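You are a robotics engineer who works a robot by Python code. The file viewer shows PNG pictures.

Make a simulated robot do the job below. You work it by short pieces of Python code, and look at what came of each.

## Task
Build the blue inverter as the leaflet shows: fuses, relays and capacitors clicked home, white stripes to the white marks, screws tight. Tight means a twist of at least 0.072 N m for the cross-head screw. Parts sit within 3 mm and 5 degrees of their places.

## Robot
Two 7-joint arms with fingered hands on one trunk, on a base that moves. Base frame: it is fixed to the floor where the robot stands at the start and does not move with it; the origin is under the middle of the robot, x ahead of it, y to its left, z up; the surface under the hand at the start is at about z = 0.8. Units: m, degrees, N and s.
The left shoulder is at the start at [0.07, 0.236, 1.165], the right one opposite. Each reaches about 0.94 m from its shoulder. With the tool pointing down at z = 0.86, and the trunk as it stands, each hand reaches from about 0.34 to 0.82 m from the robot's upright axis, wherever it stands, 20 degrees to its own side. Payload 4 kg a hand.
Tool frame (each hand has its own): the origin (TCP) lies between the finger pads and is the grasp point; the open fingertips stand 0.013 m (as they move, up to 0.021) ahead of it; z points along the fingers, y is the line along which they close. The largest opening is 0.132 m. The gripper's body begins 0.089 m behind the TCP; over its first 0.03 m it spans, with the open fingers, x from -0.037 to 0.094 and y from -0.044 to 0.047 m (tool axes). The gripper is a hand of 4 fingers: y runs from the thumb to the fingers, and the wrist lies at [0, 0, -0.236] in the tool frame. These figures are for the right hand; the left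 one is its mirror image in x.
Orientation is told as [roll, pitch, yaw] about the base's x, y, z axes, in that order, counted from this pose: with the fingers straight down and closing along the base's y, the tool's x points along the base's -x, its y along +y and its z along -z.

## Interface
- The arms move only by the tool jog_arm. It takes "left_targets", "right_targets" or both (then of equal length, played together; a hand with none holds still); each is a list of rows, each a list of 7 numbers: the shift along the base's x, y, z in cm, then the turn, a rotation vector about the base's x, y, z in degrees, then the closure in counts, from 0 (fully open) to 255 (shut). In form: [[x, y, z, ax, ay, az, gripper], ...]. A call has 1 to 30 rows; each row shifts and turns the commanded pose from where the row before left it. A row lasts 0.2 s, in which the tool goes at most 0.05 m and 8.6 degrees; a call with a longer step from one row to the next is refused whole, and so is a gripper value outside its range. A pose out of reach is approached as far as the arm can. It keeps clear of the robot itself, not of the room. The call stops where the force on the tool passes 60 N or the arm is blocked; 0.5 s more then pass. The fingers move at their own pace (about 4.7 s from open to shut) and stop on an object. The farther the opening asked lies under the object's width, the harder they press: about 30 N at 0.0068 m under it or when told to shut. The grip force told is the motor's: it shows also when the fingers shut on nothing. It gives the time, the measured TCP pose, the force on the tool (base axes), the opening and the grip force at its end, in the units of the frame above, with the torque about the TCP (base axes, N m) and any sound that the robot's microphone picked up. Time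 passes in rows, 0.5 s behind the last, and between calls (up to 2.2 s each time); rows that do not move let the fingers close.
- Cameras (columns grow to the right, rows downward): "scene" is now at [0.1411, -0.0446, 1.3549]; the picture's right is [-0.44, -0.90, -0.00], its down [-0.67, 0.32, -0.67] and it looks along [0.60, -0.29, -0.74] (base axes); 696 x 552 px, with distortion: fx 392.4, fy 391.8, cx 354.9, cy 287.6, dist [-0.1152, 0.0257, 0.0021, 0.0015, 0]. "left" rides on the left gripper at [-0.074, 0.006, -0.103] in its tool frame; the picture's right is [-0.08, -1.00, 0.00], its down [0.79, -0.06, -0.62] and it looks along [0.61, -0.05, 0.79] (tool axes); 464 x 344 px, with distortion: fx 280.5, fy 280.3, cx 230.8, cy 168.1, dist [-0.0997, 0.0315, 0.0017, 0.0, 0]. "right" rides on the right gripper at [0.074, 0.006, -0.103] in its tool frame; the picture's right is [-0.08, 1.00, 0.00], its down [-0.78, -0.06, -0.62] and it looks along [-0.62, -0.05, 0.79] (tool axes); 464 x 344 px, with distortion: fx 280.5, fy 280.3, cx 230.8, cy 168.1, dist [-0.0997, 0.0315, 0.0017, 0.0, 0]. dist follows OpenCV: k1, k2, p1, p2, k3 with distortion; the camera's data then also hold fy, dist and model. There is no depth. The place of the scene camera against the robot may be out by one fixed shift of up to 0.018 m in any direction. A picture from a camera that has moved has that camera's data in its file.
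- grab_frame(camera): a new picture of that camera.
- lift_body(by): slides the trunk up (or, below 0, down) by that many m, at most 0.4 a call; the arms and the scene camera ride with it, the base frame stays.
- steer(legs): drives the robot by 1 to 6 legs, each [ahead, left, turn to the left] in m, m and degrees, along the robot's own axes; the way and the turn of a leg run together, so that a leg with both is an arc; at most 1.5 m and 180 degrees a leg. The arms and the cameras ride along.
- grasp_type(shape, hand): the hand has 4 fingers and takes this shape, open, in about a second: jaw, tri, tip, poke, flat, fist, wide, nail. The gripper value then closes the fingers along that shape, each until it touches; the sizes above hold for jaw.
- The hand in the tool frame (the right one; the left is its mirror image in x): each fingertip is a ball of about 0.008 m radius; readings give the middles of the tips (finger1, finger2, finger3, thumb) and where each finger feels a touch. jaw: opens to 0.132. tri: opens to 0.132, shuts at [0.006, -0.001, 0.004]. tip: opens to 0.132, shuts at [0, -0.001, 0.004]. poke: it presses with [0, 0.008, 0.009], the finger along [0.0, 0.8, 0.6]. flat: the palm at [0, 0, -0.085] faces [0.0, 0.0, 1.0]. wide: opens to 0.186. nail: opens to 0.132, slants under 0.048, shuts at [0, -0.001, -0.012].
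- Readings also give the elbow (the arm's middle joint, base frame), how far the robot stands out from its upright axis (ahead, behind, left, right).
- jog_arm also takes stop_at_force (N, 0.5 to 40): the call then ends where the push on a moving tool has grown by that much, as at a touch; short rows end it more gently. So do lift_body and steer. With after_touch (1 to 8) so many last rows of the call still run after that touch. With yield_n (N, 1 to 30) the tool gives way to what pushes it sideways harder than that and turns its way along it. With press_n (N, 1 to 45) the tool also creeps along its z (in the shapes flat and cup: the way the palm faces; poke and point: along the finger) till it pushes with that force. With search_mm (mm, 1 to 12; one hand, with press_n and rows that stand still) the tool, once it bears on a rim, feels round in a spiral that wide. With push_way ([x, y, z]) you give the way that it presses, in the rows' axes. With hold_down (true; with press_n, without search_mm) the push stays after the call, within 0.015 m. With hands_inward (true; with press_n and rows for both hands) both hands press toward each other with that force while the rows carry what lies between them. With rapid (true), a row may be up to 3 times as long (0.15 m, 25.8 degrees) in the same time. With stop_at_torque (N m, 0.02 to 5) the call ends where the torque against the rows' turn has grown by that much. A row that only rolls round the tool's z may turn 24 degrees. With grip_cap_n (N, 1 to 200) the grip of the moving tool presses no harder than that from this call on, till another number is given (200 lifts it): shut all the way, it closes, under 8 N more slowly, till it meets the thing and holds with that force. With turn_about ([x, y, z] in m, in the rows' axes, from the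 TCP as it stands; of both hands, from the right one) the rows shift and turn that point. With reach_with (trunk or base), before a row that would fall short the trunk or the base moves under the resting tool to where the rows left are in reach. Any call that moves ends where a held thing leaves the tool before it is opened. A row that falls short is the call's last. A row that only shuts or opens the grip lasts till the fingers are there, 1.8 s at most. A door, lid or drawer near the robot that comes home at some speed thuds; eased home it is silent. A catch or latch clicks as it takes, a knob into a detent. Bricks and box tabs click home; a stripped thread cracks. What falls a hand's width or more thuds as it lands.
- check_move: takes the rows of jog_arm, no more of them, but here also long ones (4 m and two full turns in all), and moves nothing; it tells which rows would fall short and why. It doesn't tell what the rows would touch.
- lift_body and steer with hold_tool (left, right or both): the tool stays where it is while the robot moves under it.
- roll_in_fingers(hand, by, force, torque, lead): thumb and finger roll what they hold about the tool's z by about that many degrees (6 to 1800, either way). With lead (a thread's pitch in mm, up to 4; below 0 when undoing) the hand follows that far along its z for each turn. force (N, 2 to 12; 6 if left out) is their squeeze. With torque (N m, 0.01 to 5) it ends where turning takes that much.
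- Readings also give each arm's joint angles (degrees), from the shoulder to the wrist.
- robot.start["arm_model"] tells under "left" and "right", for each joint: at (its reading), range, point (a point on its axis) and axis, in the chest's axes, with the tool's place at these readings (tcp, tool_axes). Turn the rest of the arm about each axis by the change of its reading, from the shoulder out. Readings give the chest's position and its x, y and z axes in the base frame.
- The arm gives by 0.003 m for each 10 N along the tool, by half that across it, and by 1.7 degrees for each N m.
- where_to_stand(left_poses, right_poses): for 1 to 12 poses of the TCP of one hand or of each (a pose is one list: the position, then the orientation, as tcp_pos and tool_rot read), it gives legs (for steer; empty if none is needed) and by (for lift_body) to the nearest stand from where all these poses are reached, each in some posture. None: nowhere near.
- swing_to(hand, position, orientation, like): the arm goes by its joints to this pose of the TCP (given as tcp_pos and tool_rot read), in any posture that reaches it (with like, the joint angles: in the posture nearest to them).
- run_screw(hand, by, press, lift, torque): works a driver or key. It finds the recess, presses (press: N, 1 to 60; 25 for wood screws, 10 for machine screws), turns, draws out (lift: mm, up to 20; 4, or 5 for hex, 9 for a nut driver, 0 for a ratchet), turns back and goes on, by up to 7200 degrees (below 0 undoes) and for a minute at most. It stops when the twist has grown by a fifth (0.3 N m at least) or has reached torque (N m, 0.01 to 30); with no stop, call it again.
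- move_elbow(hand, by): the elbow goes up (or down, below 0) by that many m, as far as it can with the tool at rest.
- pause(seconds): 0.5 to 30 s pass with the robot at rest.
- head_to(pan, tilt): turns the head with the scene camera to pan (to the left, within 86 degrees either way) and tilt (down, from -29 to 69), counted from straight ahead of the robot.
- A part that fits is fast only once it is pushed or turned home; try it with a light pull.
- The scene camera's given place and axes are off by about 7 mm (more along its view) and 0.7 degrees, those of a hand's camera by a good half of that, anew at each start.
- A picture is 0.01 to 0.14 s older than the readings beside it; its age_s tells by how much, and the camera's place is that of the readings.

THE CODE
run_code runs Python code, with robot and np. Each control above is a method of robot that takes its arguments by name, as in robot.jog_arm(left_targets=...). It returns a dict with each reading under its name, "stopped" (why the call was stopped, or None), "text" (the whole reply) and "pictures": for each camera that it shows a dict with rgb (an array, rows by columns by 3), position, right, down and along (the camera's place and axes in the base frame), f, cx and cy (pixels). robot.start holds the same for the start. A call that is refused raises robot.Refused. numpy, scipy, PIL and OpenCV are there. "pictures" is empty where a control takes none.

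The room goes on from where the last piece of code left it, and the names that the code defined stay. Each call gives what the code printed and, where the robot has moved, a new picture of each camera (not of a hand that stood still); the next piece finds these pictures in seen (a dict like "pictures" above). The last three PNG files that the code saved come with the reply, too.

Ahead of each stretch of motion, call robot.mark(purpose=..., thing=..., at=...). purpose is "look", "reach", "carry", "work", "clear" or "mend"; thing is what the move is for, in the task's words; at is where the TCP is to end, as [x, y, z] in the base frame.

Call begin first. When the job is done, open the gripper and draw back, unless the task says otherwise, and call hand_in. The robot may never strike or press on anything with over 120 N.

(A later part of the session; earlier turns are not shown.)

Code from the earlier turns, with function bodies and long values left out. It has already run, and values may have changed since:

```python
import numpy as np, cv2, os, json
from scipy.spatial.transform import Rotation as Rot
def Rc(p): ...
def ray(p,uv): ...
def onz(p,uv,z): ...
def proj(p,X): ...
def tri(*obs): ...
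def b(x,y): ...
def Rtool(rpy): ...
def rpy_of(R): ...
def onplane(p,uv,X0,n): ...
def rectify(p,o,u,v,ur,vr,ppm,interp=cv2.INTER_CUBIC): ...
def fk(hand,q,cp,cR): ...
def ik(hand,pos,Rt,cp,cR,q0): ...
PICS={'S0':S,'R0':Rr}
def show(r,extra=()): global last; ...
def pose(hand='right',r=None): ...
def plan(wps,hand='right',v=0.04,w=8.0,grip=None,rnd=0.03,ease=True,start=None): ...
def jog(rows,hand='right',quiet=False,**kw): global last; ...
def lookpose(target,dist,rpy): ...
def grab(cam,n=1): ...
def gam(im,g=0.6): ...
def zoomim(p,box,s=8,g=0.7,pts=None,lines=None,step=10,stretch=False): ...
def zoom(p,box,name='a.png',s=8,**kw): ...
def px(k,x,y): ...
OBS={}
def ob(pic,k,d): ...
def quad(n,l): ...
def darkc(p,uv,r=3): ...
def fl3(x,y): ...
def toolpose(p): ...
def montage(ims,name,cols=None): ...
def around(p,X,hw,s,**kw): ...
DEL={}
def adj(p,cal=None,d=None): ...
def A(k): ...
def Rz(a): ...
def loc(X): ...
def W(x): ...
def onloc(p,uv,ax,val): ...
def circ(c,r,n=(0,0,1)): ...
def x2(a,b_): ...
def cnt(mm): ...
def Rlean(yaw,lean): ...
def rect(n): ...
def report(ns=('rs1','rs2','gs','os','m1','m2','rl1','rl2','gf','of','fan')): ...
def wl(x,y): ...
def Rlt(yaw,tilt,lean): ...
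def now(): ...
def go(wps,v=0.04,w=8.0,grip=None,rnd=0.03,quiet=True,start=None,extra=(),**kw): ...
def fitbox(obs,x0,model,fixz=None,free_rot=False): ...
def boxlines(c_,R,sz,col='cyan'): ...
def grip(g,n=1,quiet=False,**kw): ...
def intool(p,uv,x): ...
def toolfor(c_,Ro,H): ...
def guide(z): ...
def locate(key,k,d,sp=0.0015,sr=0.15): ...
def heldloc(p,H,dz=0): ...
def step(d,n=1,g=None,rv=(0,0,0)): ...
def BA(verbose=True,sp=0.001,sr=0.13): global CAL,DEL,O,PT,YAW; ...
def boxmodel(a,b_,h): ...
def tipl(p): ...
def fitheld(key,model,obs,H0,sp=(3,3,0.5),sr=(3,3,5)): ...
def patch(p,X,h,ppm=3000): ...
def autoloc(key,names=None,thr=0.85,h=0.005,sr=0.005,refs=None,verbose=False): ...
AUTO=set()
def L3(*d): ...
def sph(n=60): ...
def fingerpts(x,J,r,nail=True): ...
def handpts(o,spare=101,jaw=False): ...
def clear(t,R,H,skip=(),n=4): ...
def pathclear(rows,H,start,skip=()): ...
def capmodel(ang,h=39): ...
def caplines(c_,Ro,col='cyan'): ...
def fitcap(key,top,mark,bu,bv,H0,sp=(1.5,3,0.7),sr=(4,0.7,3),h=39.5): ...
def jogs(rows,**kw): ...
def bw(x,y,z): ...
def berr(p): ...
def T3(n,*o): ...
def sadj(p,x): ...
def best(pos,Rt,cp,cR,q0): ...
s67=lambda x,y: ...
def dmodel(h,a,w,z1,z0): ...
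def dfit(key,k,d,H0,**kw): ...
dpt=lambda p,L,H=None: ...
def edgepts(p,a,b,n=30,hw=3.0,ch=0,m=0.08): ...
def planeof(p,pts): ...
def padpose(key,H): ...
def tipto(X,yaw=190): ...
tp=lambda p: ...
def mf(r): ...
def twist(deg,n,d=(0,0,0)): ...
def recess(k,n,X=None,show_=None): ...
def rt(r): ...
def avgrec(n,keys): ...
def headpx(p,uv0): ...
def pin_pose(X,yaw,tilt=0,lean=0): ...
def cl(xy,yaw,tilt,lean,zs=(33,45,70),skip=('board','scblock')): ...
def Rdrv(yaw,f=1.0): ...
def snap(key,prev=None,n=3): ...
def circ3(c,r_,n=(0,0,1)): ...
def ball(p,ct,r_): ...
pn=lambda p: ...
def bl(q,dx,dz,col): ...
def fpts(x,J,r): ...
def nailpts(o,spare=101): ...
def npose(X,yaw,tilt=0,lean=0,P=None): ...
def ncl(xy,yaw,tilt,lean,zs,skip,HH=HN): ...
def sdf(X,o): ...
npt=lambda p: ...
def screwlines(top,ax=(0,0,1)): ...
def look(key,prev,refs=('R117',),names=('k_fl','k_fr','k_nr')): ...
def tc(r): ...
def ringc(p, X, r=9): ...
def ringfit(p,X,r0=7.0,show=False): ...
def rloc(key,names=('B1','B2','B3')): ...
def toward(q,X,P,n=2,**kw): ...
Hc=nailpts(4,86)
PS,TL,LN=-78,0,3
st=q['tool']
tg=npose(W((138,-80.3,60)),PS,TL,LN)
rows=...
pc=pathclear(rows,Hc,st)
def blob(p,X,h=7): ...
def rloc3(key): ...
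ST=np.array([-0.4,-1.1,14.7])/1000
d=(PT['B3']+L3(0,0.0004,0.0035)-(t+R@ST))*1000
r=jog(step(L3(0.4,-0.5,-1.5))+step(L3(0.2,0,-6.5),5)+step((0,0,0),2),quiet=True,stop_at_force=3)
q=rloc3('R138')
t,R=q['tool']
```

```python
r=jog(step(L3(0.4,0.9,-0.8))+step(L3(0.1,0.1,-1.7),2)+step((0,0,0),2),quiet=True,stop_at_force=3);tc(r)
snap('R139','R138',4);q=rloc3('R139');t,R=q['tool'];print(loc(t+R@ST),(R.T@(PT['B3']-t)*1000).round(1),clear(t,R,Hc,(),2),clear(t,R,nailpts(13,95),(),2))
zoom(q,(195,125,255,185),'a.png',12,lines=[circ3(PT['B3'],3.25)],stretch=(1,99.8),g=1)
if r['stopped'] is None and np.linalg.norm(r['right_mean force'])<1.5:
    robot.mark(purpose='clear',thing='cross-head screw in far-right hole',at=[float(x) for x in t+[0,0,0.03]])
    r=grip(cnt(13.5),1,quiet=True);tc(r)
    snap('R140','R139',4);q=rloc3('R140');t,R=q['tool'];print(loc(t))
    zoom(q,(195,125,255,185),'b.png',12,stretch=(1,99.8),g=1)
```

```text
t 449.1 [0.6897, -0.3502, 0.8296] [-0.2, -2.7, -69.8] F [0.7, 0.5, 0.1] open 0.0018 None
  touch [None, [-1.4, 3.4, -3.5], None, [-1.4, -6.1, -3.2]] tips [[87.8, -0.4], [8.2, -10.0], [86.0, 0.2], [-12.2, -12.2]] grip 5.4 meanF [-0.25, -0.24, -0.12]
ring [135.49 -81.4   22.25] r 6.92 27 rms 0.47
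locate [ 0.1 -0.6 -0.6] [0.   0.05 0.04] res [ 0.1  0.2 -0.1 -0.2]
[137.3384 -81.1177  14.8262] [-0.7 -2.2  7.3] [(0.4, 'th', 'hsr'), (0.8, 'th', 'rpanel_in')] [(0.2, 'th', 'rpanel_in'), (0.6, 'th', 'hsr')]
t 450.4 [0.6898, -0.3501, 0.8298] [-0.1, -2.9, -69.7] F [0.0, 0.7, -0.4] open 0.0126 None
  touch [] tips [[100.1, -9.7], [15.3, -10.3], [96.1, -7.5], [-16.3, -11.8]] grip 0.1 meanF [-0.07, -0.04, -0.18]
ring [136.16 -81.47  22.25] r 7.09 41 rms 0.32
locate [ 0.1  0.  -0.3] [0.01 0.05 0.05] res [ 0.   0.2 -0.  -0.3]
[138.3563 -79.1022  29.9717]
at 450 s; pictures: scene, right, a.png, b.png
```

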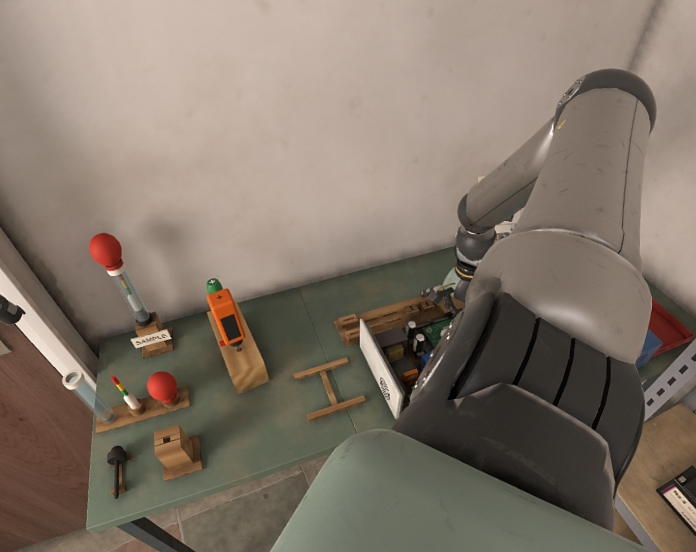

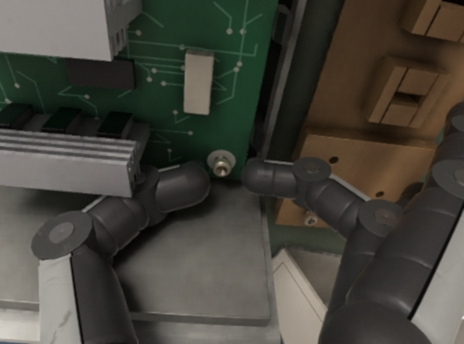

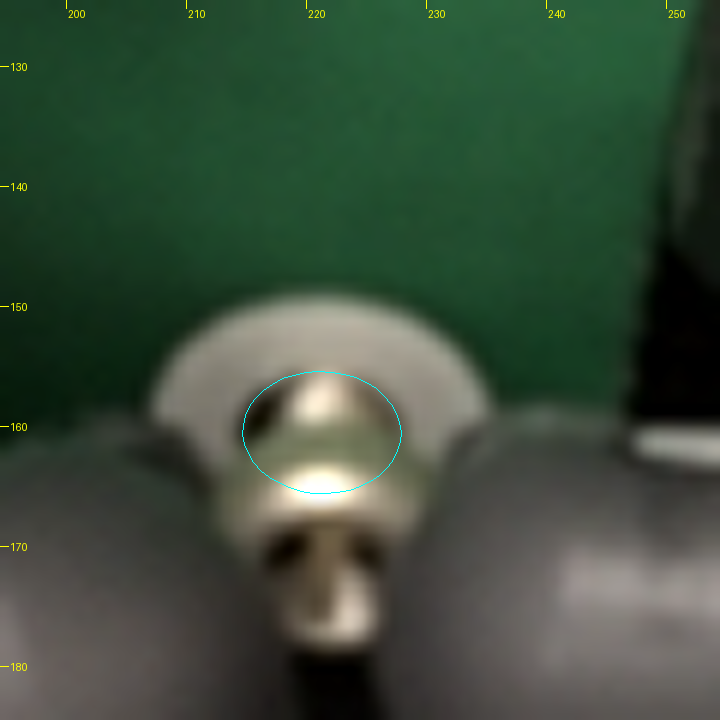

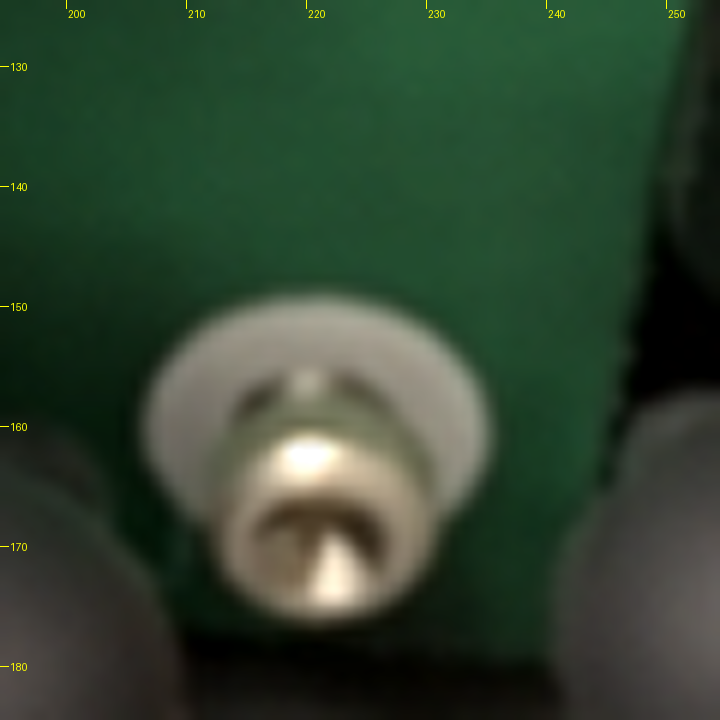

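```python
NP=np.array([-1.1,-0.9,-1.3])/1000
Ho=nailpts(14,97);Hc=nailpts(4,85)
SK=(('f2','scblock'),('th','scblock'))
for tl in (0,3,6):
    for ln in (-12,-8,-4,0,4,8):
        a=sorted([(min(clear(*npose(W((199.8,-130.2,z)),ps,tl,ln),H,SK,1)[0] for H in (Ho,Hc) for z in (15.3,)),ps) for ps in range(-145,200,5)],reverse=True)[:2]
        b=sorted([(min(clear(*npose(W((0,0,z)),ps,tl,ln),H,(('f2','board'),('th','board')),1)[0] for H in (Ho,Hc) for z in (33,)),ps) for ps in range(-135,205,5)],reverse=True)[:2]
        print(tl,ln,a,'|',b)
```

```text
0 -12 [((0.9, 'f3', 'table'), -45), ((0.9, 'f3', 'table'), -50)] | [((4.6, 'th', 'hsl'), 105), ((4.6, 'f2', 'tabN1'), 110)]
0 -8 [((2.4, 'f3', 'table'), -50), ((2.4, 'f3', 'table'), -70)] | [((4.5, 'f2', 'tabN1'), 110), ((4.2, 'th', 'hsl'), 105)]
0 -4 [((2.2, 'f1', 'rack'), -50), ((1.0, 'palm', 'rpanel'), -70)] | [((4.5, 'f2', 'tabN1'), 110), ((4.1, 'f2', 'tabN1'), 120)]
0 0 [((0.4, 'palm', 'rpanel'), 150), ((-0.2, 'palm', 'rpanel'), -85)] | [((4.2, 'f2', 'tabN1'), 110), ((4.0, 'f2', 'tabN1'), 115)]
0 4 [((1.0, 'palm', 'rpanel'), 110), ((0.4, 'f3', 'rpanel'), 105)] | [((4.0, 'f2', 'tabN1'), 130), ((4.0, 'f2', 'tabN1'), 125)]
0 8 [((2.1, 'f1', 'table'), 105), ((-0.3, 'cam', 'leaf'), 150)] | [((4.1, 'f2', 'tabN1'), 130), ((4.0, 'f2', 'tabN1'), 125)]
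3 -12 [((5.5, 'f3', 'table'), -50), ((5.5, 'f3', 'table'), -55)] | [((4.9, 'th', 'tabL1'), 110), ((4.5, 'th', 'relB'), 115)]
3 -8 [((7.0, 'f3', 'table'), -50), ((4.7, 'f1', 'scblock'), -55)] | [((5.2, 'f2', 'tabN1'), 110), ((4.9, 'f2', 'tabN1'), 115)]
3 -4 [((3.3, 'palm', 'rpanel'), -55), ((2.9, 'palm', 'rpanel'), -50)] | [((5.1, 'f2', 'tabN1'), 110), ((4.8, 'f2', 'tabN1'), 115)]
3 0 [((2.6, 'palm', 'rpanel'), 150), ((0.1, 'f3', 'rpanel'), 115)] | [((5.1, 'f2', 'tabN1'), 110), ((4.7, 'f2', 'tabN1'), 115)]
3 4 [((3.1, 'cam', 'leaf'), 150), ((2.3, 'cam', 'leaf'), 110)] | [((4.7, 'th', 'hsl'), 110), ((4.6, 'f2', 'tabN1'), 115)]
3 8 [((4.7, 'cam', 'leaf'), 150), ((2.7, 'cam', 'leaf'), 105)] | [((4.5, 'f2', 'tabN1'), 115), ((4.4, 'th', 'tabL1'), 125)]
6 -12 [((10.1, 'f3', 'table'), -50), ((10.1, 'f1', 'scblock'), -55)] | [((4.5, 'th', 'hsl'), 105), ((4.2, 'th', 'tabL1'), 110)]
6 -8 [((7.7, 'palm', 'rpanel'), -50), ((5.9, 'palm', 'rpanel'), -55)] | [((4.5, 'th', 'tabL1'), 110), ((4.2, 'th', 'hsl'), 105)]
6 -4 [((3.3, 'f1', 'caph'), -45), ((2.1, 'palm', 'rpanel'), -50)] | [((4.8, 'th', 'tabL1'), 110), ((4.1, 'th', 'tabL1'), 115)]
6 0 [((1.4, 'f1', 'leaf'), 155), ((1.0, 'palm', 'rpanel'), -45)] | [((5.0, 'th', 'tabL1'), 110), ((4.2, 'th', 'tabL1'), 115)]
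6 4 [((4.8, 'palm', 'rpanel'), 150), ((0.9, 'f1', 'leaf'), 155)] | [((4.6, 'th', 'hsl'), 110), ((4.3, 'th', 'tabL1'), 115)]
6 8 [((6.7, 'f1', 'leaf'), 150), ((1.9, 'cam', 'leaf'), 145)] | [((4.4, 'th', 'tabL1'), 115), ((3.8, 'th', 'tabL1'), 120)]
at 450 s; pictures: none, as the robot has not moved
```

```python
HC=W((199.8,-130.2,15.3));PS,TL,LN=-50,3,-8
tg=npose(HC,PS,TL,LN);st=A('R140')['tool'];Ho=nailpts(13,100)
st2=(st[0]+[0,0,0.022],st[1])
rows=step((0,0,4))+step((0,0,18),2)+plan([npose(W((142,-78,68)),-78,0,3),npose(W((215,-76,66)),-72,1,0),npose(W((243,-102,56)),-62,2,-4),npose(W((228,-128,42)),-52,3,-8),(tg[0]+[0,0,0.014],tg[1])],'right',0.025,7,None,0.015,start=st2)
pc=pathclear(rows[3:],Ho,st2);print(len(rows),pathclear(rows[:3],Ho,st),pc)
if pc[0][0]>4:
    robot.mark(purpose='reach',thing='third cross-head screw',at=[float(x) for x in tg[0]])
    r=jog(rows,quiet=True);tc(r)
    q=look('R141','R140',refs=('R131',),names=('k_fl','k_fr','k_nl','kh1'))
    zoom(q,(0,0,464,344),'a.png',2,pts=[PT[k] for k in ('k_fl','k_fr','k_nr','k_nl','kh1','kh2')]);zoom(q,(195,130,250,180),'b.png',12,lines=screwlines(HC)[:2])
```

```text
13 [(0.8, 'th', 'hsr', 0), (0.9, 'th', 'rpanel_in', 1), (1.0, 'th', 'hsr', 2)] [(3.5, 'th', 'rpanel', 3), (3.6, 'th', 'rpanel', 4), (4.0, 'th', 'rpanel_in', 2), (4.9, 'th', 'rpanel_in', 0)]
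at 450 s; pictures: none, as the robot has not moved
```

```python
rows=step((0,0,4))+step((0,0,18),2)+plan([npose(W((141,-77,68)),-79,0,3),npose(W((215,-71,66)),-75,1,0),npose(W((247,-99,56)),-63,2,-4),npose(W((228,-128,42)),-52,3,-8),(tg[0]+[0,0,0.014],tg[1])],'right',0.025,7,None,0.015,start=st2)
pc=pathclear(rows[3:],Ho,st2);print(len(rows),pc)
if pc[0][0]>4:
    robot.mark(purpose='reach',thing='third cross-head screw',at=[float(x) for x in tg[0]])
    r=jog(rows,quiet=True);tc(r)
    q=look('R141','R140',refs=('R131',),names=('k_fl','k_fr','k_nl','kh1'))
    zoom(q,(0,0,464,344),'a.png',2,pts=[PT[k] for k in ('k_fl','k_fr','k_nr','k_nl','kh1','kh2')]);zoom(q,(195,130,250,180),'b.png',12,lines=screwlines(HC)[:2])
```

```text
14 [(2.0, 'th', 'rpanel', 4), (5.9, 'th', 'rpanel_in', 0), (8.0, 'th', 'rpanel_in', 1), (8.8, 'th', 'rpanel_in', 2)]
at 450 s; pictures: none, as the robot has not moved
```

```python
rows=step((0,0,4))+step((0,0,18),2)+plan([npose(W((141,-77,68)),-79,0,3),npose(W((222,-72,66)),-79,1,2),npose(W((256,-92,58)),-66,2,-3),npose(W((232,-128,42)),-52,3,-8),(tg[0]+[0,0,0.014],tg[1])],'right',0.025,7,None,0.015,start=st2)
pc=pathclear(rows[3:],Ho,st2);print(len(rows),pc)
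if pc[0][0]>4:
    robot.mark(purpose='reach',thing='third cross-head screw',at=[float(x) for x in tg[0]])
    r=jog(rows,quiet=True);tc(r)
    q=look('R141','R140',refs=('R131',),names=('k_fl','k_fr','k_nl','kh1'))
    zoom(q,(0,0,464,344),'a.png',2,pts=[PT[k] for k in ('k_fl','k_fr','k_nr','k_nl','kh1','kh2')]);zoom(q,(195,130,250,180),'b.png',12,lines=screwlines(HC)[:2])
```

```text
15 [(6.0, 'th', 'rpanel_in', 0), (8.5, 'th', 'rpanel_in', 1), (9.8, 'th', 'rpanel_in', 2), (11.5, 'th', 'rpanel_in', 3)]
t 455.1 [0.7573, -0.3916, 0.8281] [3.4, 8.1, -41.6] F [0.0, -0.7, 0.5] open 0.013 None
  touch [] tips [[101.8, -12.6], [15.3, -10.3], [102.7, -12.0], [-16.3, -11.8]] grip 0.0 meanF None
autoloc 3 [ 0.7 -0.  -0.4] [ 0.01  0.02 -0.13] res [0.2 0.5 0.3]
R141 tcp [ 200.1 -129.6   27.8] HC in tool [-2.  -1.3 12.3]
at 455 s; pictures: scene, right, a.png, b.png
```

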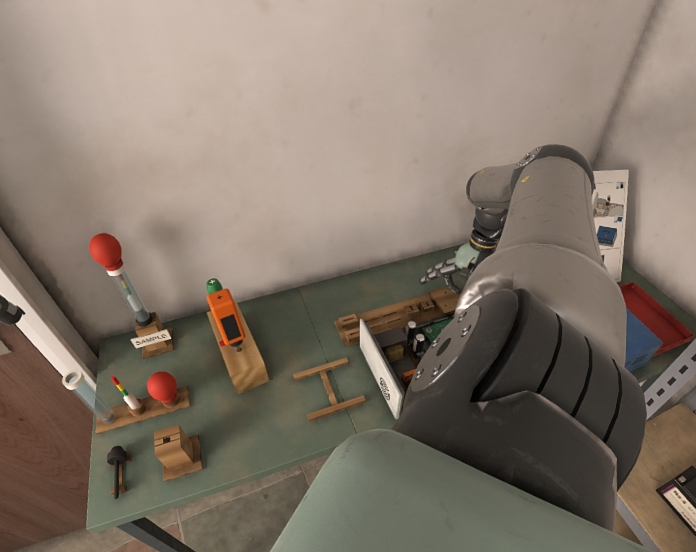

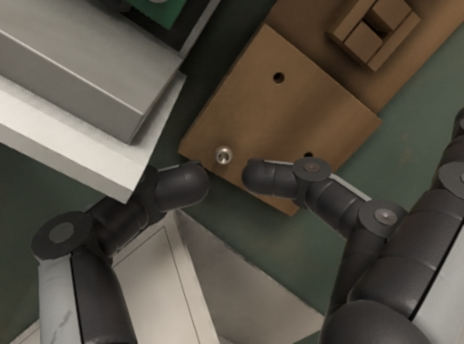

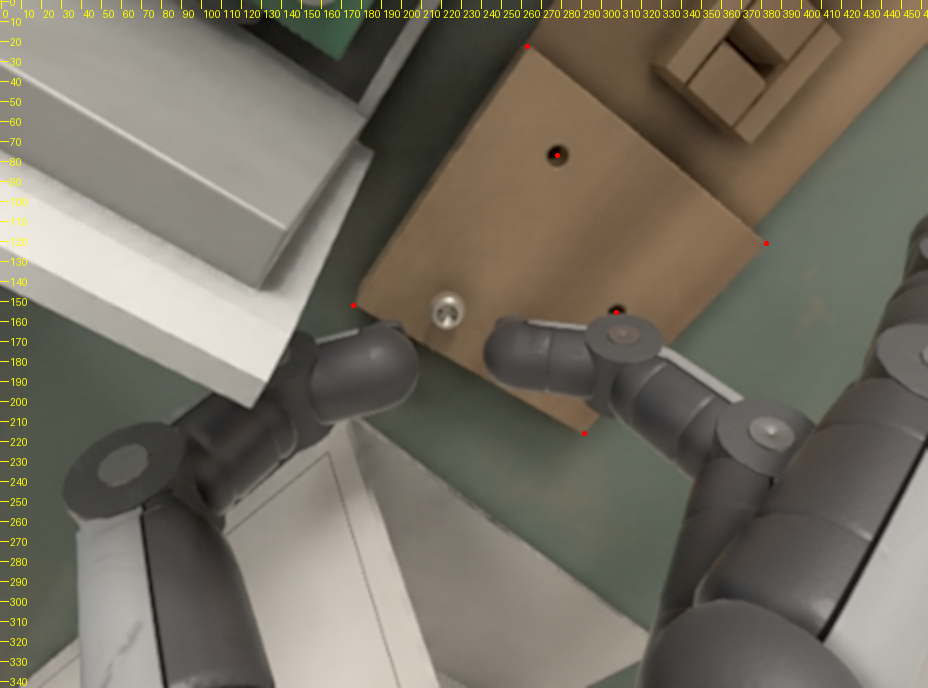

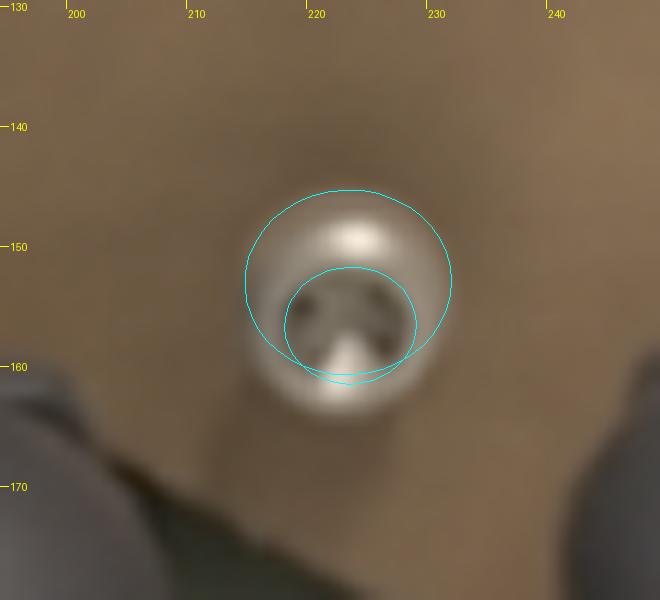

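```python
HC=onz(q,(223.4,157.0),0.8153);print(loc(HC));NP=np.array([-0.9,-0.9,-1.3])/1000
ob('R141',None,{n:proj(q,PT[n]) for n in ('k_fl','k_fr','k_nl','kh1','k_nr')});AUTO.discard('R141')
KN=('k_fl','k_fr','k_nl','kh1')
r=toward(q,HC,NP,stop_at_force=4)
q=look('R142','R141',refs=('R141',),names=KN)
t,R=q['tool'];e=R.T@(HC-t)*1000
def okp(e): return abs(e[0]+0.9)<0.6 and abs(e[2]+1.3)<0.6 and abs(e[1]+1.1)<1.0
if okp(e):
    r=grip(255,2,quiet=True,grip_cap_n=5);tc(r)
    q=look('R143','R142',refs=('R141',),names=KN)
zoom(q,(195,145,250,195),'b.png',12,lines=screwlines(HC)[:2])
```

```text
[ 199.7751 -130.4427   15.3   ]
move [ -0.3   0.6 -13.6]
t 456.1 [0.7562, -0.391, 0.8126] [3.4, 8.1, -41.6] F [-0.5, 0.3, -0.2] open 0.013 None
autoloc 4 [ 1.7 -0.8 -0.9] [ 0.02  0.01 -0.1 ] res [0.2 0.1 0.2 0.1]
R142 tcp [ 199.2 -129.7   13.9] HC in tool [-0.7  0.1 -1.5]
at 456 s; pictures: scene, right, b.png
```

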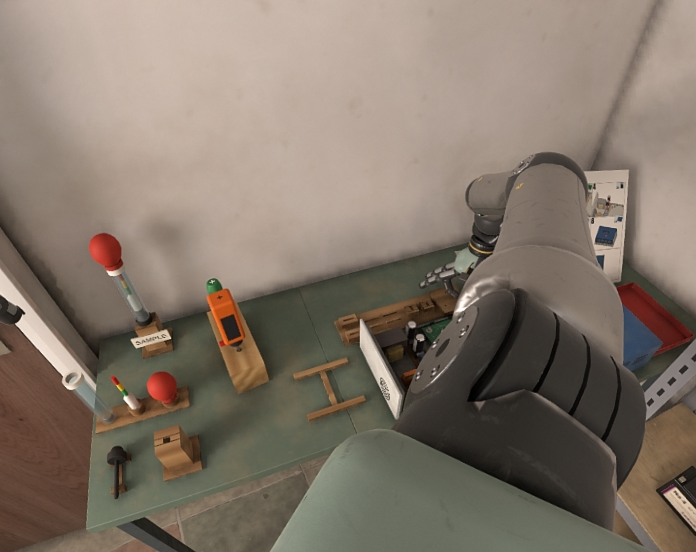

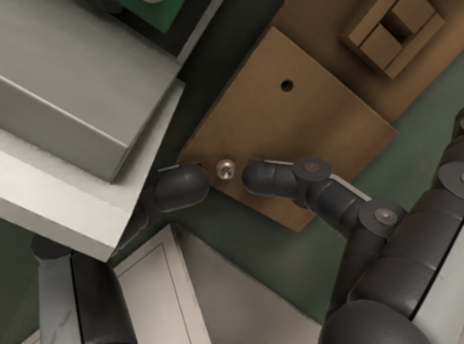

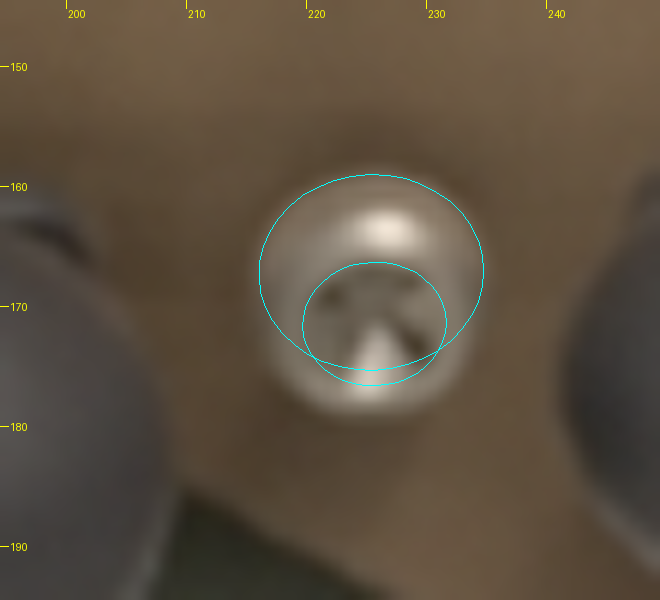

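```python
d=R@np.array([0.1,1.2,0]);
r=jog(step(d)+[[0,0,0,0,0,0,255]]*2,quiet=True,grip_cap_n=5);tc(r)
q=look('R143','R142',refs=('R141',),names=KN)
zoom(q,(195,145,250,195),'a.png',12,lines=screwlines(HC)[:2])
tt=[x for x in (r.get('right_touch') or []) if x is not None]
if len(tt)==2 and r['right_grip_force']>3:
    robot.mark(purpose='carry',thing='third cross-head screw to near-left board hole',at=[float(x) for x in npose(W((0,0,31)),110,TL,LN)[0]])
    r=jog(step((0,0,2),1)+step((0,0,6),2)+step((0,0,6),1),quiet=True);tc(r)
    q=look('R144','R143',refs=('R141',),names=KN)
    zoom(q,(195,135,250,185),'b.png',12)
```

```text
t 457.8 [0.7572, -0.3896, 0.8143] [3.4, 8.1, -41.6] F [0.4, 0.7, 0.0] open 0.0017 None
  touch [None, [0.8, 3.4, -3.9], None, [-0.1, -5.7, -3.7]] tips [[91.2, -2.8], [8.1, -9.7], [90.1, -2.4], [-11.8, -11.8]] grip 5.4 meanF [-0.08, -0.19, 0.48]
autoloc 4 [ 0.9 -1.6 -1.3] [ 0.05  0.01 -0.11] res [0.5 0.3 0.2 0.2]
R143 tcp [ 200.4 -129.3   14.1] HC in tool [-0.3 -1.1 -1.3]
t 459.1 [0.7575, -0.3908, 0.8305] [3.4, 8.1, -41.6] F [0.0, 0.7, 0.4] open 0.0015 None
  touch [None, [1.0, 3.5, -4.0], None, [0.1, -6.2, -4.1]] tips [[83.1, 1.2], [8.1, -9.7], [86.8, -0.5], [-11.8, -11.8]] grip 4.8 meanF None
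autoloc 4 [ 0.5 -1.1 -0.7] [ 0.02  0.   -0.02] res [0.4 0.4 0.2 0.3]
R144 tcp [ 200.6 -129.5   29.1] HC in tool [-2.1 -2.  13.5]
at 459 s; pictures: scene, right, a.png, b.png
```

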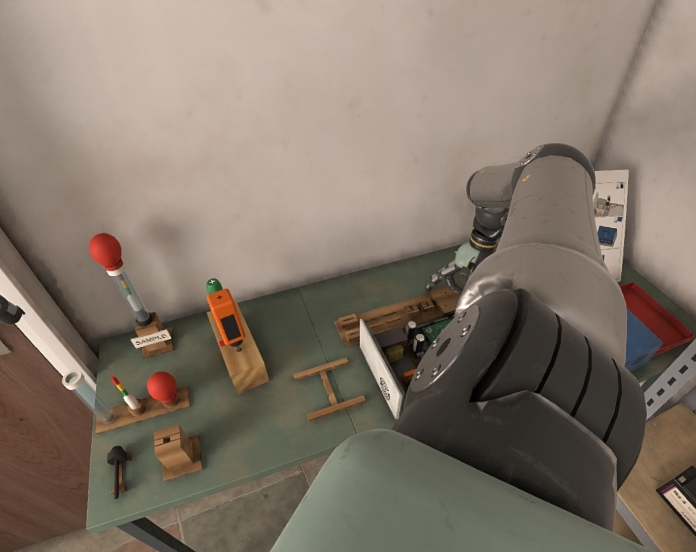

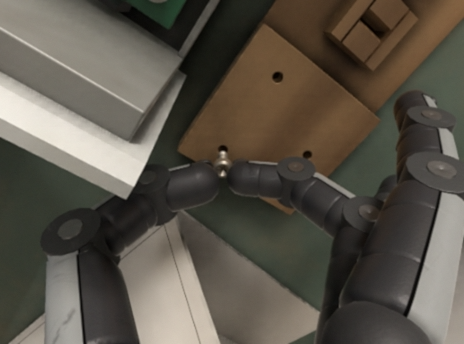

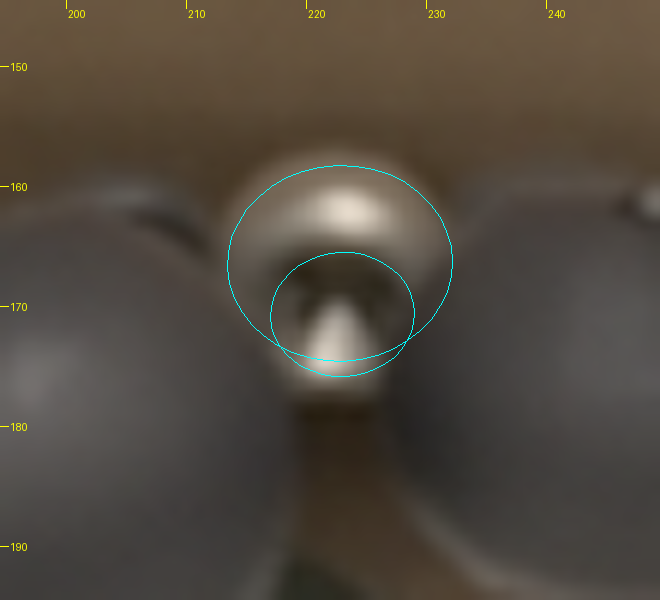

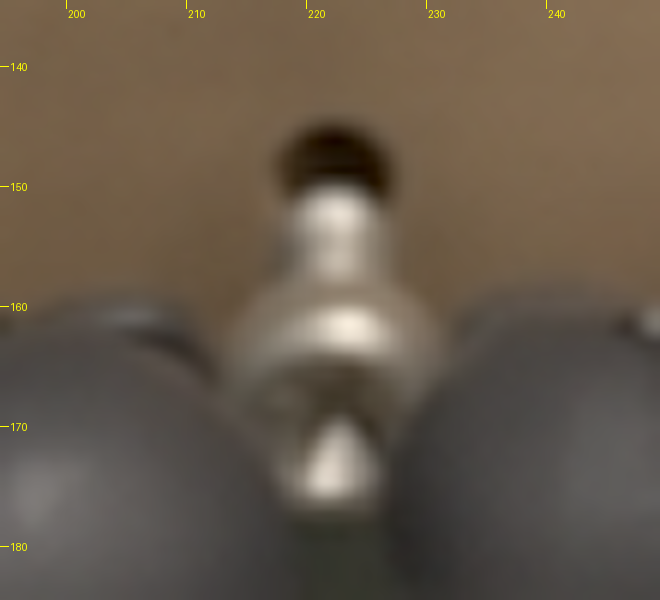

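```python
for x in (-0.0025,-0.002,-0.0015,-0.001): print(intool(PICS['R144'],(222.5,153.8),x))
print(intool(PICS['R144'],(222.3,170.0),-0.0002))
NP=np.array([-0.2,-1.5,-1.0])/1000;ST=np.array([-1.8,-1.9,14.6])/1000
st=q['tool'];Hc=nailpts(4,82);LN=-6;TL=1
wps=[npose(W((208,-130,85)),-48,3,-8),npose(W((200,-122,132)),-35,3,-7),npose(W((100,-60,140)),35,2,-6),npose(W((5,-3,112)),100,TL,LN),npose(W((0,0,85)),110,TL,LN),npose(W((0,0,58)),110,TL,LN)]
rows=plan(wps,'right',0.025,8,None,0.02,start=st);Hs=dict(Hc,scr=np.array([[-2,-2,15.],[-1,-2,8]]));pc=pathclear(rows,Hs,st);print(len(rows),pc)
print(robot.check_move(right_targets=rows)['text'][:300] if len(rows)<=30 else '')
```

```text
[-2.5 -2.1 15.6]
[-2.  -2.  14.9]
[-1.5 -1.9 14.2]
[-1.  -1.8 13.5]
[-0.2 -1.5 -0.9]
26 [(9.2, 'th', 'hsl', 25), (13.6, 'th', 'hsl', 24), (16.1, 'scr', 'scblock', 0), (21.4, 'scr', 'rpanel', 7)]
every row is in reach
right fingertips at the last pose, as now bent (base frame): [[0.477, -0.35, 0.86], [0.532, -0.293, 0.867], [0.452, -0.311, 0.856], [0.55, -0.284, 0.869]]
at 459 s; pictures: scene
```

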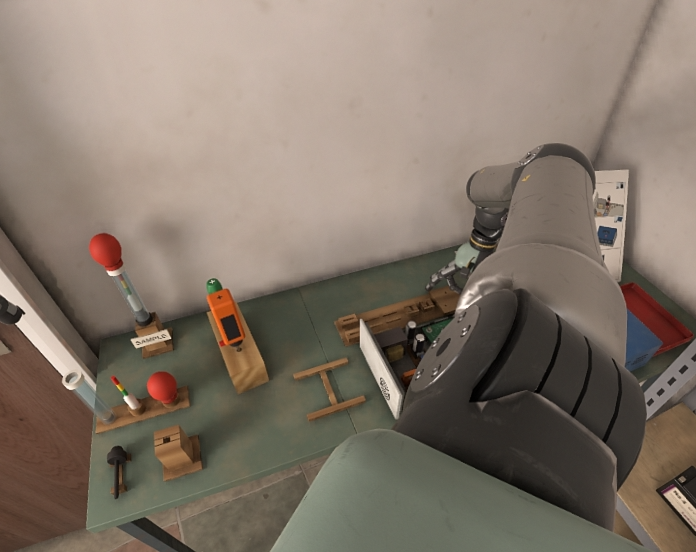

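```python
r=jog(rows,quiet=True);tc(r)
snap('R145',None,4);q=A('R145')
zoom(q,(0,0,464,344),'a.png',2,pts=[PT[k] for k in ('B1','B2','B3')]);zoom(q,(195,110,255,185),'b.png',10)
```

```text
t 465.2 [0.54, -0.2906, 0.8575] [0.9, 6.2, 118.0] F [0.3, 0.1, -0.2] open 0.0015 None
  touch [None, [0.5, 3.2, -3.4], None, [0.2, -6.1, -3.1]] tips [[83.1, 1.2], [8.1, -9.7], [86.8, -0.5], [-11.8, -11.8]] grip 5.3 meanF None
at 465 s; pictures: scene, right, a.png, b.png
```

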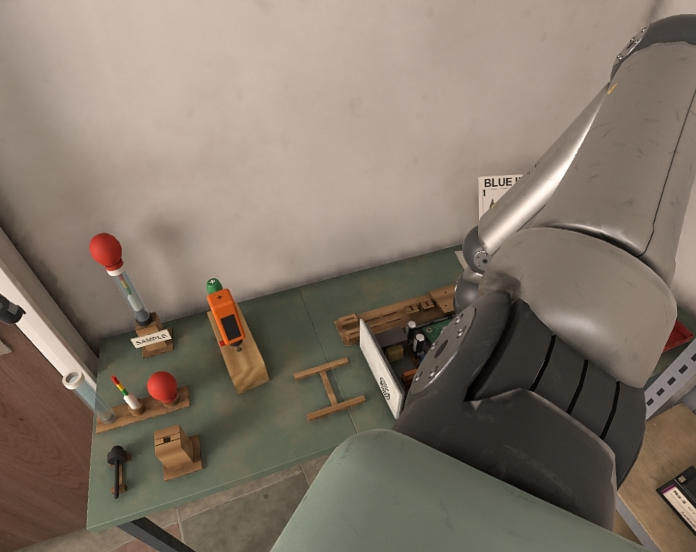

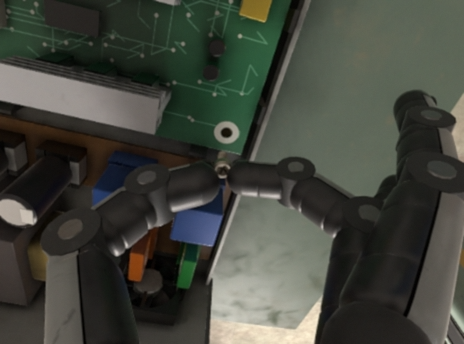

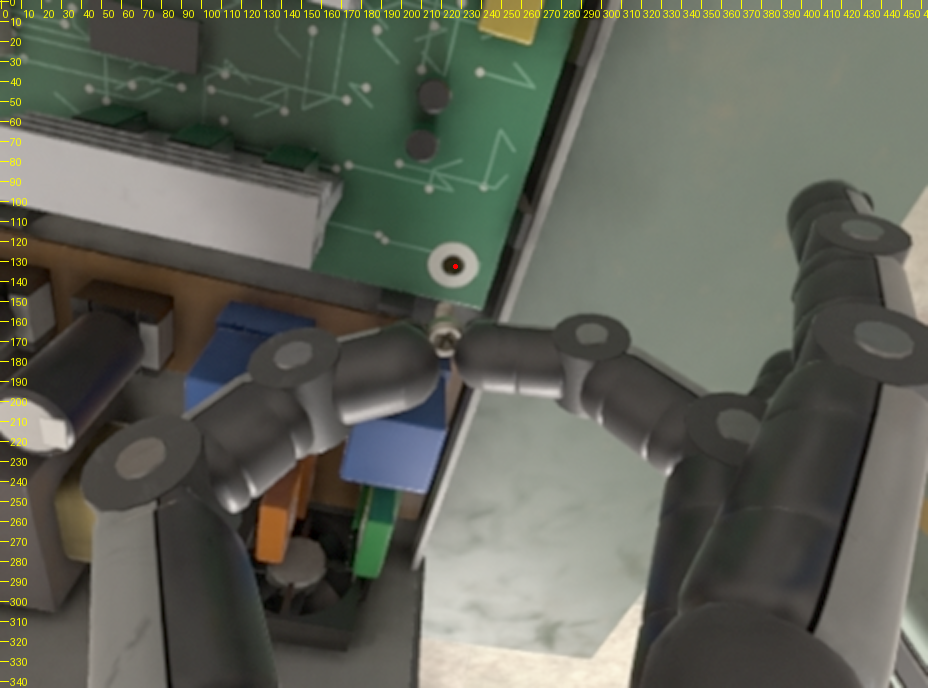

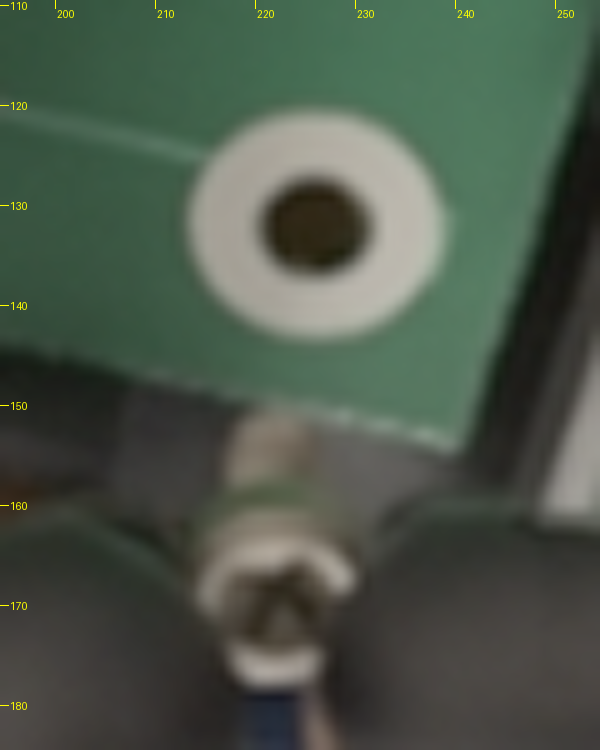

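```python
Aa=np.array([PT[k] for k in ('h1','h2','h3')]);Bb=np.array([PT[k] for k in ('B1','B2','B3')])
Rb,_=Rot.align_vectors(Bb-Bb.mean(0),Aa-Aa.mean(0));TB=lambda X:Rb.apply(X-Aa.mean(0))+Bb.mean(0)
VN=[]
for i in range(9): PT['V%d'%i]=TB(PT['via%d'%i]);VN.append('V%d'%i);print(i,loc(PT['V%d'%i]).round(1),proj(q,PT['V%d'%i]).round(1))
for k in ('hsl_nr','hsl_nl','hsl_fl','hsl_fr','hsr_nr','hsr_nl','hsr_fl','hsr_fr'): PT['S'+k]=TB(PT[k])
q=rloc('R145');t,R=q['tool'];print(loc(t+R@ST),(R.T@(PT['B1']-t)*1000).round(1))
zoom(q,(20,0,300,260),'a.png',4,pts=[PT[k] for k in VN+['B1','Shsl_nr','Shsl_nl','ra_nr','ra_nl','ra_fl','ra_fr','rb_nr','rb_nl','rb_fl','rb_fr']])
```

```text
0 [116.4   1.1  22.2] [21.6 87.1]
1 [103.3  -6.1  22.2] [44.3 79.6]
2 [120.7 -66.5  22.2] [ -6.5 -67.5]
3 [111.  -77.7  22.2] [ 13.7 -94.5]
4 [113.8 -56.6  22.2] [ 14.5 -34.5]
5 [109.2 -43.7  22.2] [27.7  0.1]
6 [66.1  5.6 22.2] [111.1 114.8]
7 [ -2.3 -23.8  22.2] [242.5  94.7]
8 [ 39.9 -58.1  22.2] [176.    4.1]
ring [ 0.69 -0.18 22.23] r 7.11 48 rms 0.09
locate [-0.7  0.   0.1] [ 0.  0. -0.] res [0. 0.]
[ 0.9163  2.9147 43.2118] [-1.6 -0.4 35.8]
at 465 s; pictures: a.png
```

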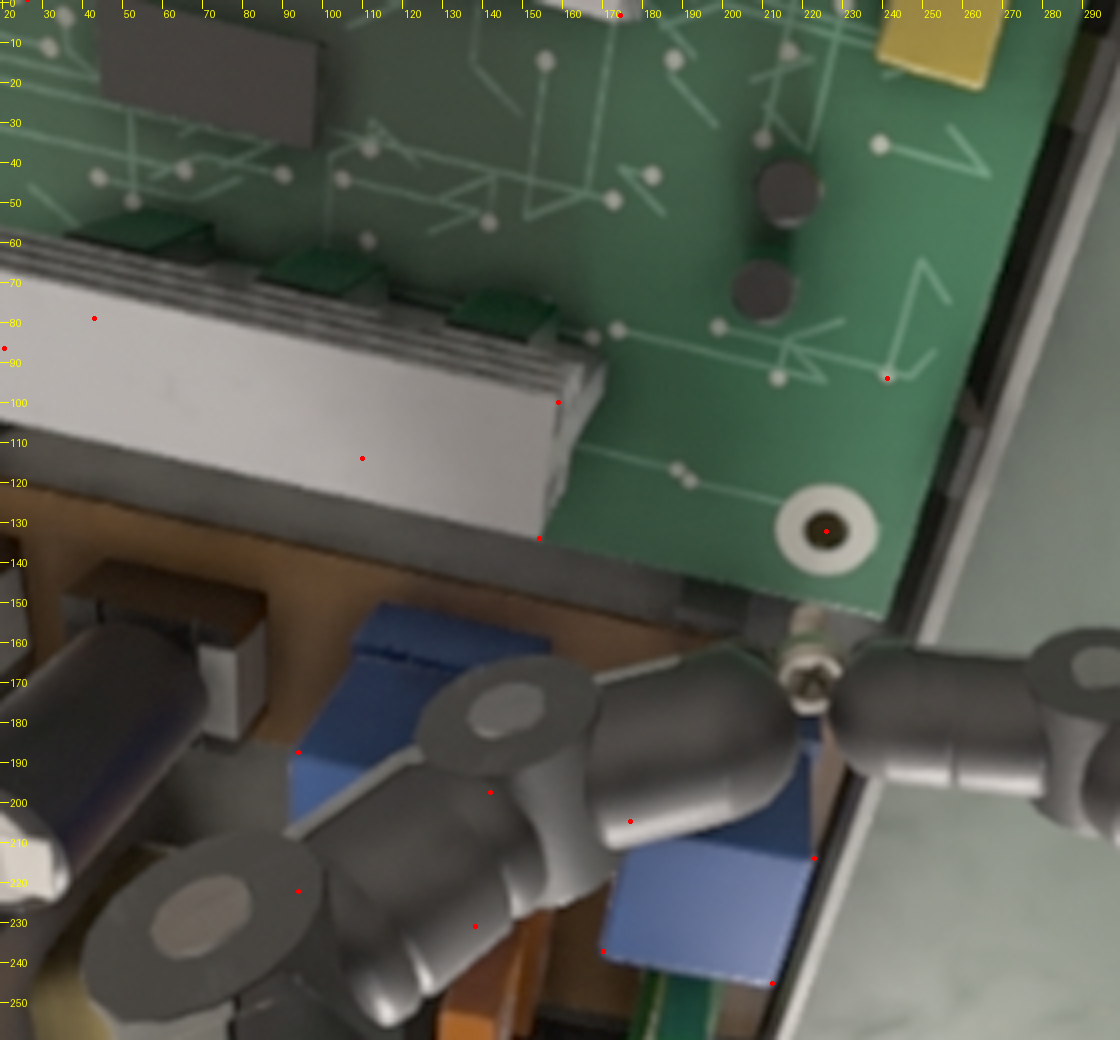

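```python
print({k:proj(q,PT[k]).round(1) for k in ('rb_nr','rb_nl','rb_fl')})
ob('R145',None,dict(V7=(241.3,92.8),rb_nr=(223.1,214.0),rb_nl=(212.4,246),rb_fl=(169.2,237.5),Shsl_nl=(154.2,134.2)))
q=rloc('R145');t,R=q['tool']
UN=[]
for i,uv in enumerate([(239.3,35.5),(214,93.8),(199,81),(182.5,43.2),(188.5,116.5),(173.7,82),(141.5,55)]):
    PT['U%d'%i]=onz(q,uv,0.8222);ob('R145',None,{'U%d'%i:uv});UN.append('U%d'%i)
ST=np.array([-1.8,-2.3,14.6])/1000
print(loc(t+R@ST),(R.T@(PT['B1']-t)*1000).round(1))
r=toward(q,PT['B1']+[0,0,0.003],ST);tc(r)
snap('R146','R145',4);q=autoloc('R146',UN+['B1'],refs=['R145']);ringfit(q,PT['B1'],show=True);t,R=q['tool'];print(loc(t+R@ST),(R.T@(PT['B1']-t)*1000).round(1),clear(t,R,Hc,(),2))
zoom(q,(195,125,255,185),'b.png',12,lines=[circ3(PT['B1'],3.25),(circ3(t+R@ST,2.4),'yellow')])
```

```text
{'rb_nr': array([142.1, 197.6]), 'rb_nl': array([138.3, 231.2]), 'rb_fl': array([ 94.2, 222.4])}
ring [ 0.02 -0.   22.23] r 7.12 48 rms 0.09
locate [15.5 -5.5 19.9] [ -2.08   2.02 -15.34] res [-15.1  -1.  -20.  -10.6  19.2  -0.    8.3   3.6 -34.   -9.   33.   14.1]
[16.0607 -5.6655 62.8741] [-13.9  10.7  54.9]
move [-16.7   3.3 -37.6]
t 466.7 [0.5237, -0.2858, 0.8222] [0.2, 6.0, 118.0] F [0.9, 0.1, 3.1] open 0.0001 stopped in row 2 (right hand): the held thing left the tool; the commanded pose is now the measured one
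  touch [None, None, None, [1.1, -14.9, -11.4]] tips [[83.1, 1.2], [4.2, -11.5], [86.8, -0.5], [-11.1, -13.9]] grip 4.6 meanF None
autoloc 2 [-1.7 -8.  -5.2] [ 0.01  0.01 -0.04] res [ 0.1 26.3]
ring [ 0.77 -1.99 22.23] r 6.98 17 rms 0.8
[-17.3375   2.8486   2.7635] [  8.8 -17.5  -3.9] [(-2.0, 'th', 'board'), (-1.6, 'th', 'tabL1')]
at 467 s; pictures: scene, right, b.png
```

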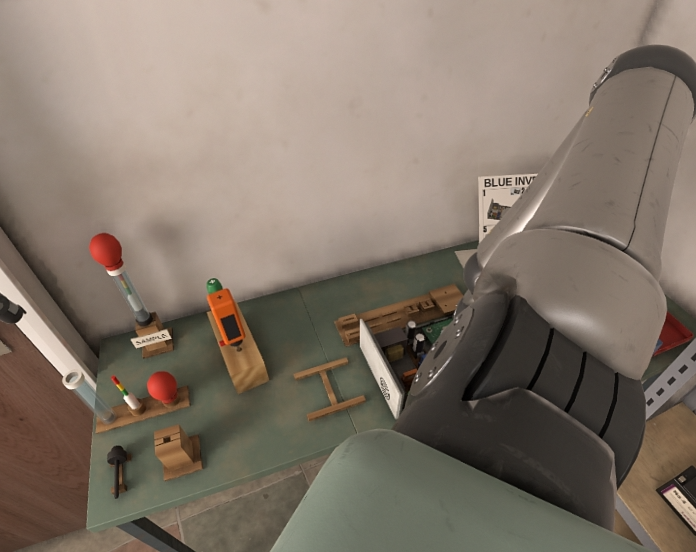

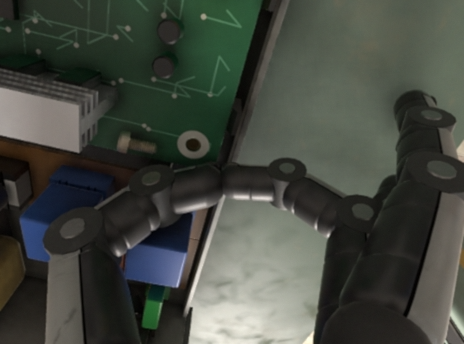

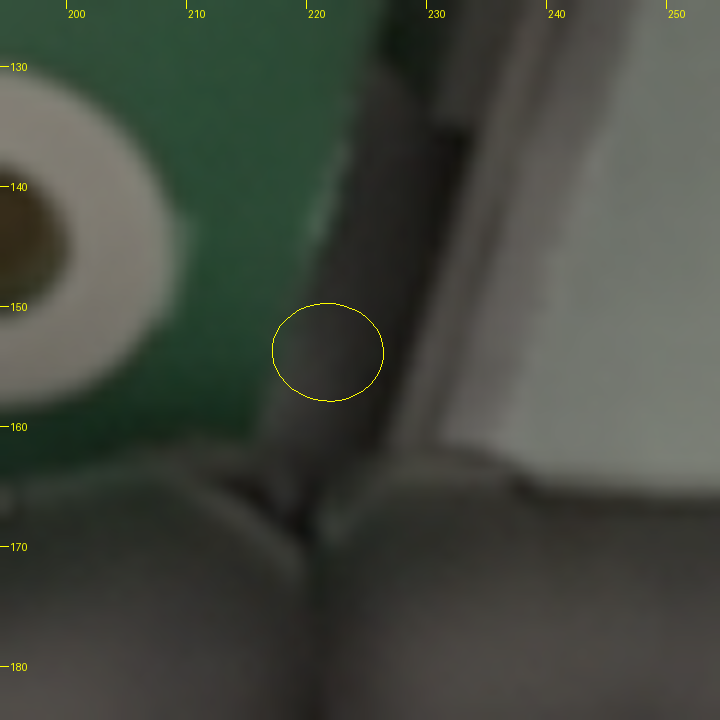

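```python
for k in ('rb_nr','rb_nl','rb_fl'): OBS[k].pop('R145')
for k in UN: OBS[k].pop('R145');PT.pop(k)
DEL.pop('R145');DEL.pop('R146')
ob('R145',None,dict(ra_nr=(223.1,214.0),ra_nl=(212.4,246),ra_fl=(169.2,237.5)))
q=rloc('R145')
for i,uv in enumerate([(239.3,35.5),(214,93.8),(199,81),(182.5,43.2),(188.5,116.5),(173.7,82),(141.5,55)]):
    PT['U%d'%i]=onz(q,uv,0.8222);ob('R145',None,{'U%d'%i:uv})
def toward(q,X,P,n=2,mx=25,**kw):
    t,R=q['tool'];d=(np.array(X)-(t+R@P))*1000;print('move',d.round(1))
    assert np.linalg.norm(t-toolpose(grab('right'))[0])<0.0035 and np.linalg.norm(d)<mx,'fit disagrees with the readings'
    return jog(step(d*0.65)+step(d*0.35) if n==2 else step(d,n),quiet=True,**kw)
snap('R146',None,8);q=autoloc('R146',UN+['B1','V7'],refs=['R145'],h=0.004,sr=0.004);t,R=q['tool'];print(loc(t))
zoom(q,(100,105,230,185),'a.png',8,stretch=(1,99.5),g=0.9);zoom(q,(0,0,464,344),'b.png',2)
```

```text
ring [ 0.69 -0.18 22.23] r 7.11 48 rms 0.09
locate [-0.9  0.5 -0.6] [0.01 0.07 0.07] res [-0.1  0.3  0.1 -0.3  0.7  0.2 -0.1 -0.3  0.1  0.8 -0.5 -0.5]
autoloc 9 [-0.7 -0.7 -1.4] [ 0.    0.01 -0.01] res [0.2 0.1 0.2 0.1 0.2 0.1 0.1 0.2 0.1]
[-17.3403   9.0179  21.2561]
at 467 s; pictures: a.png, b.png
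```

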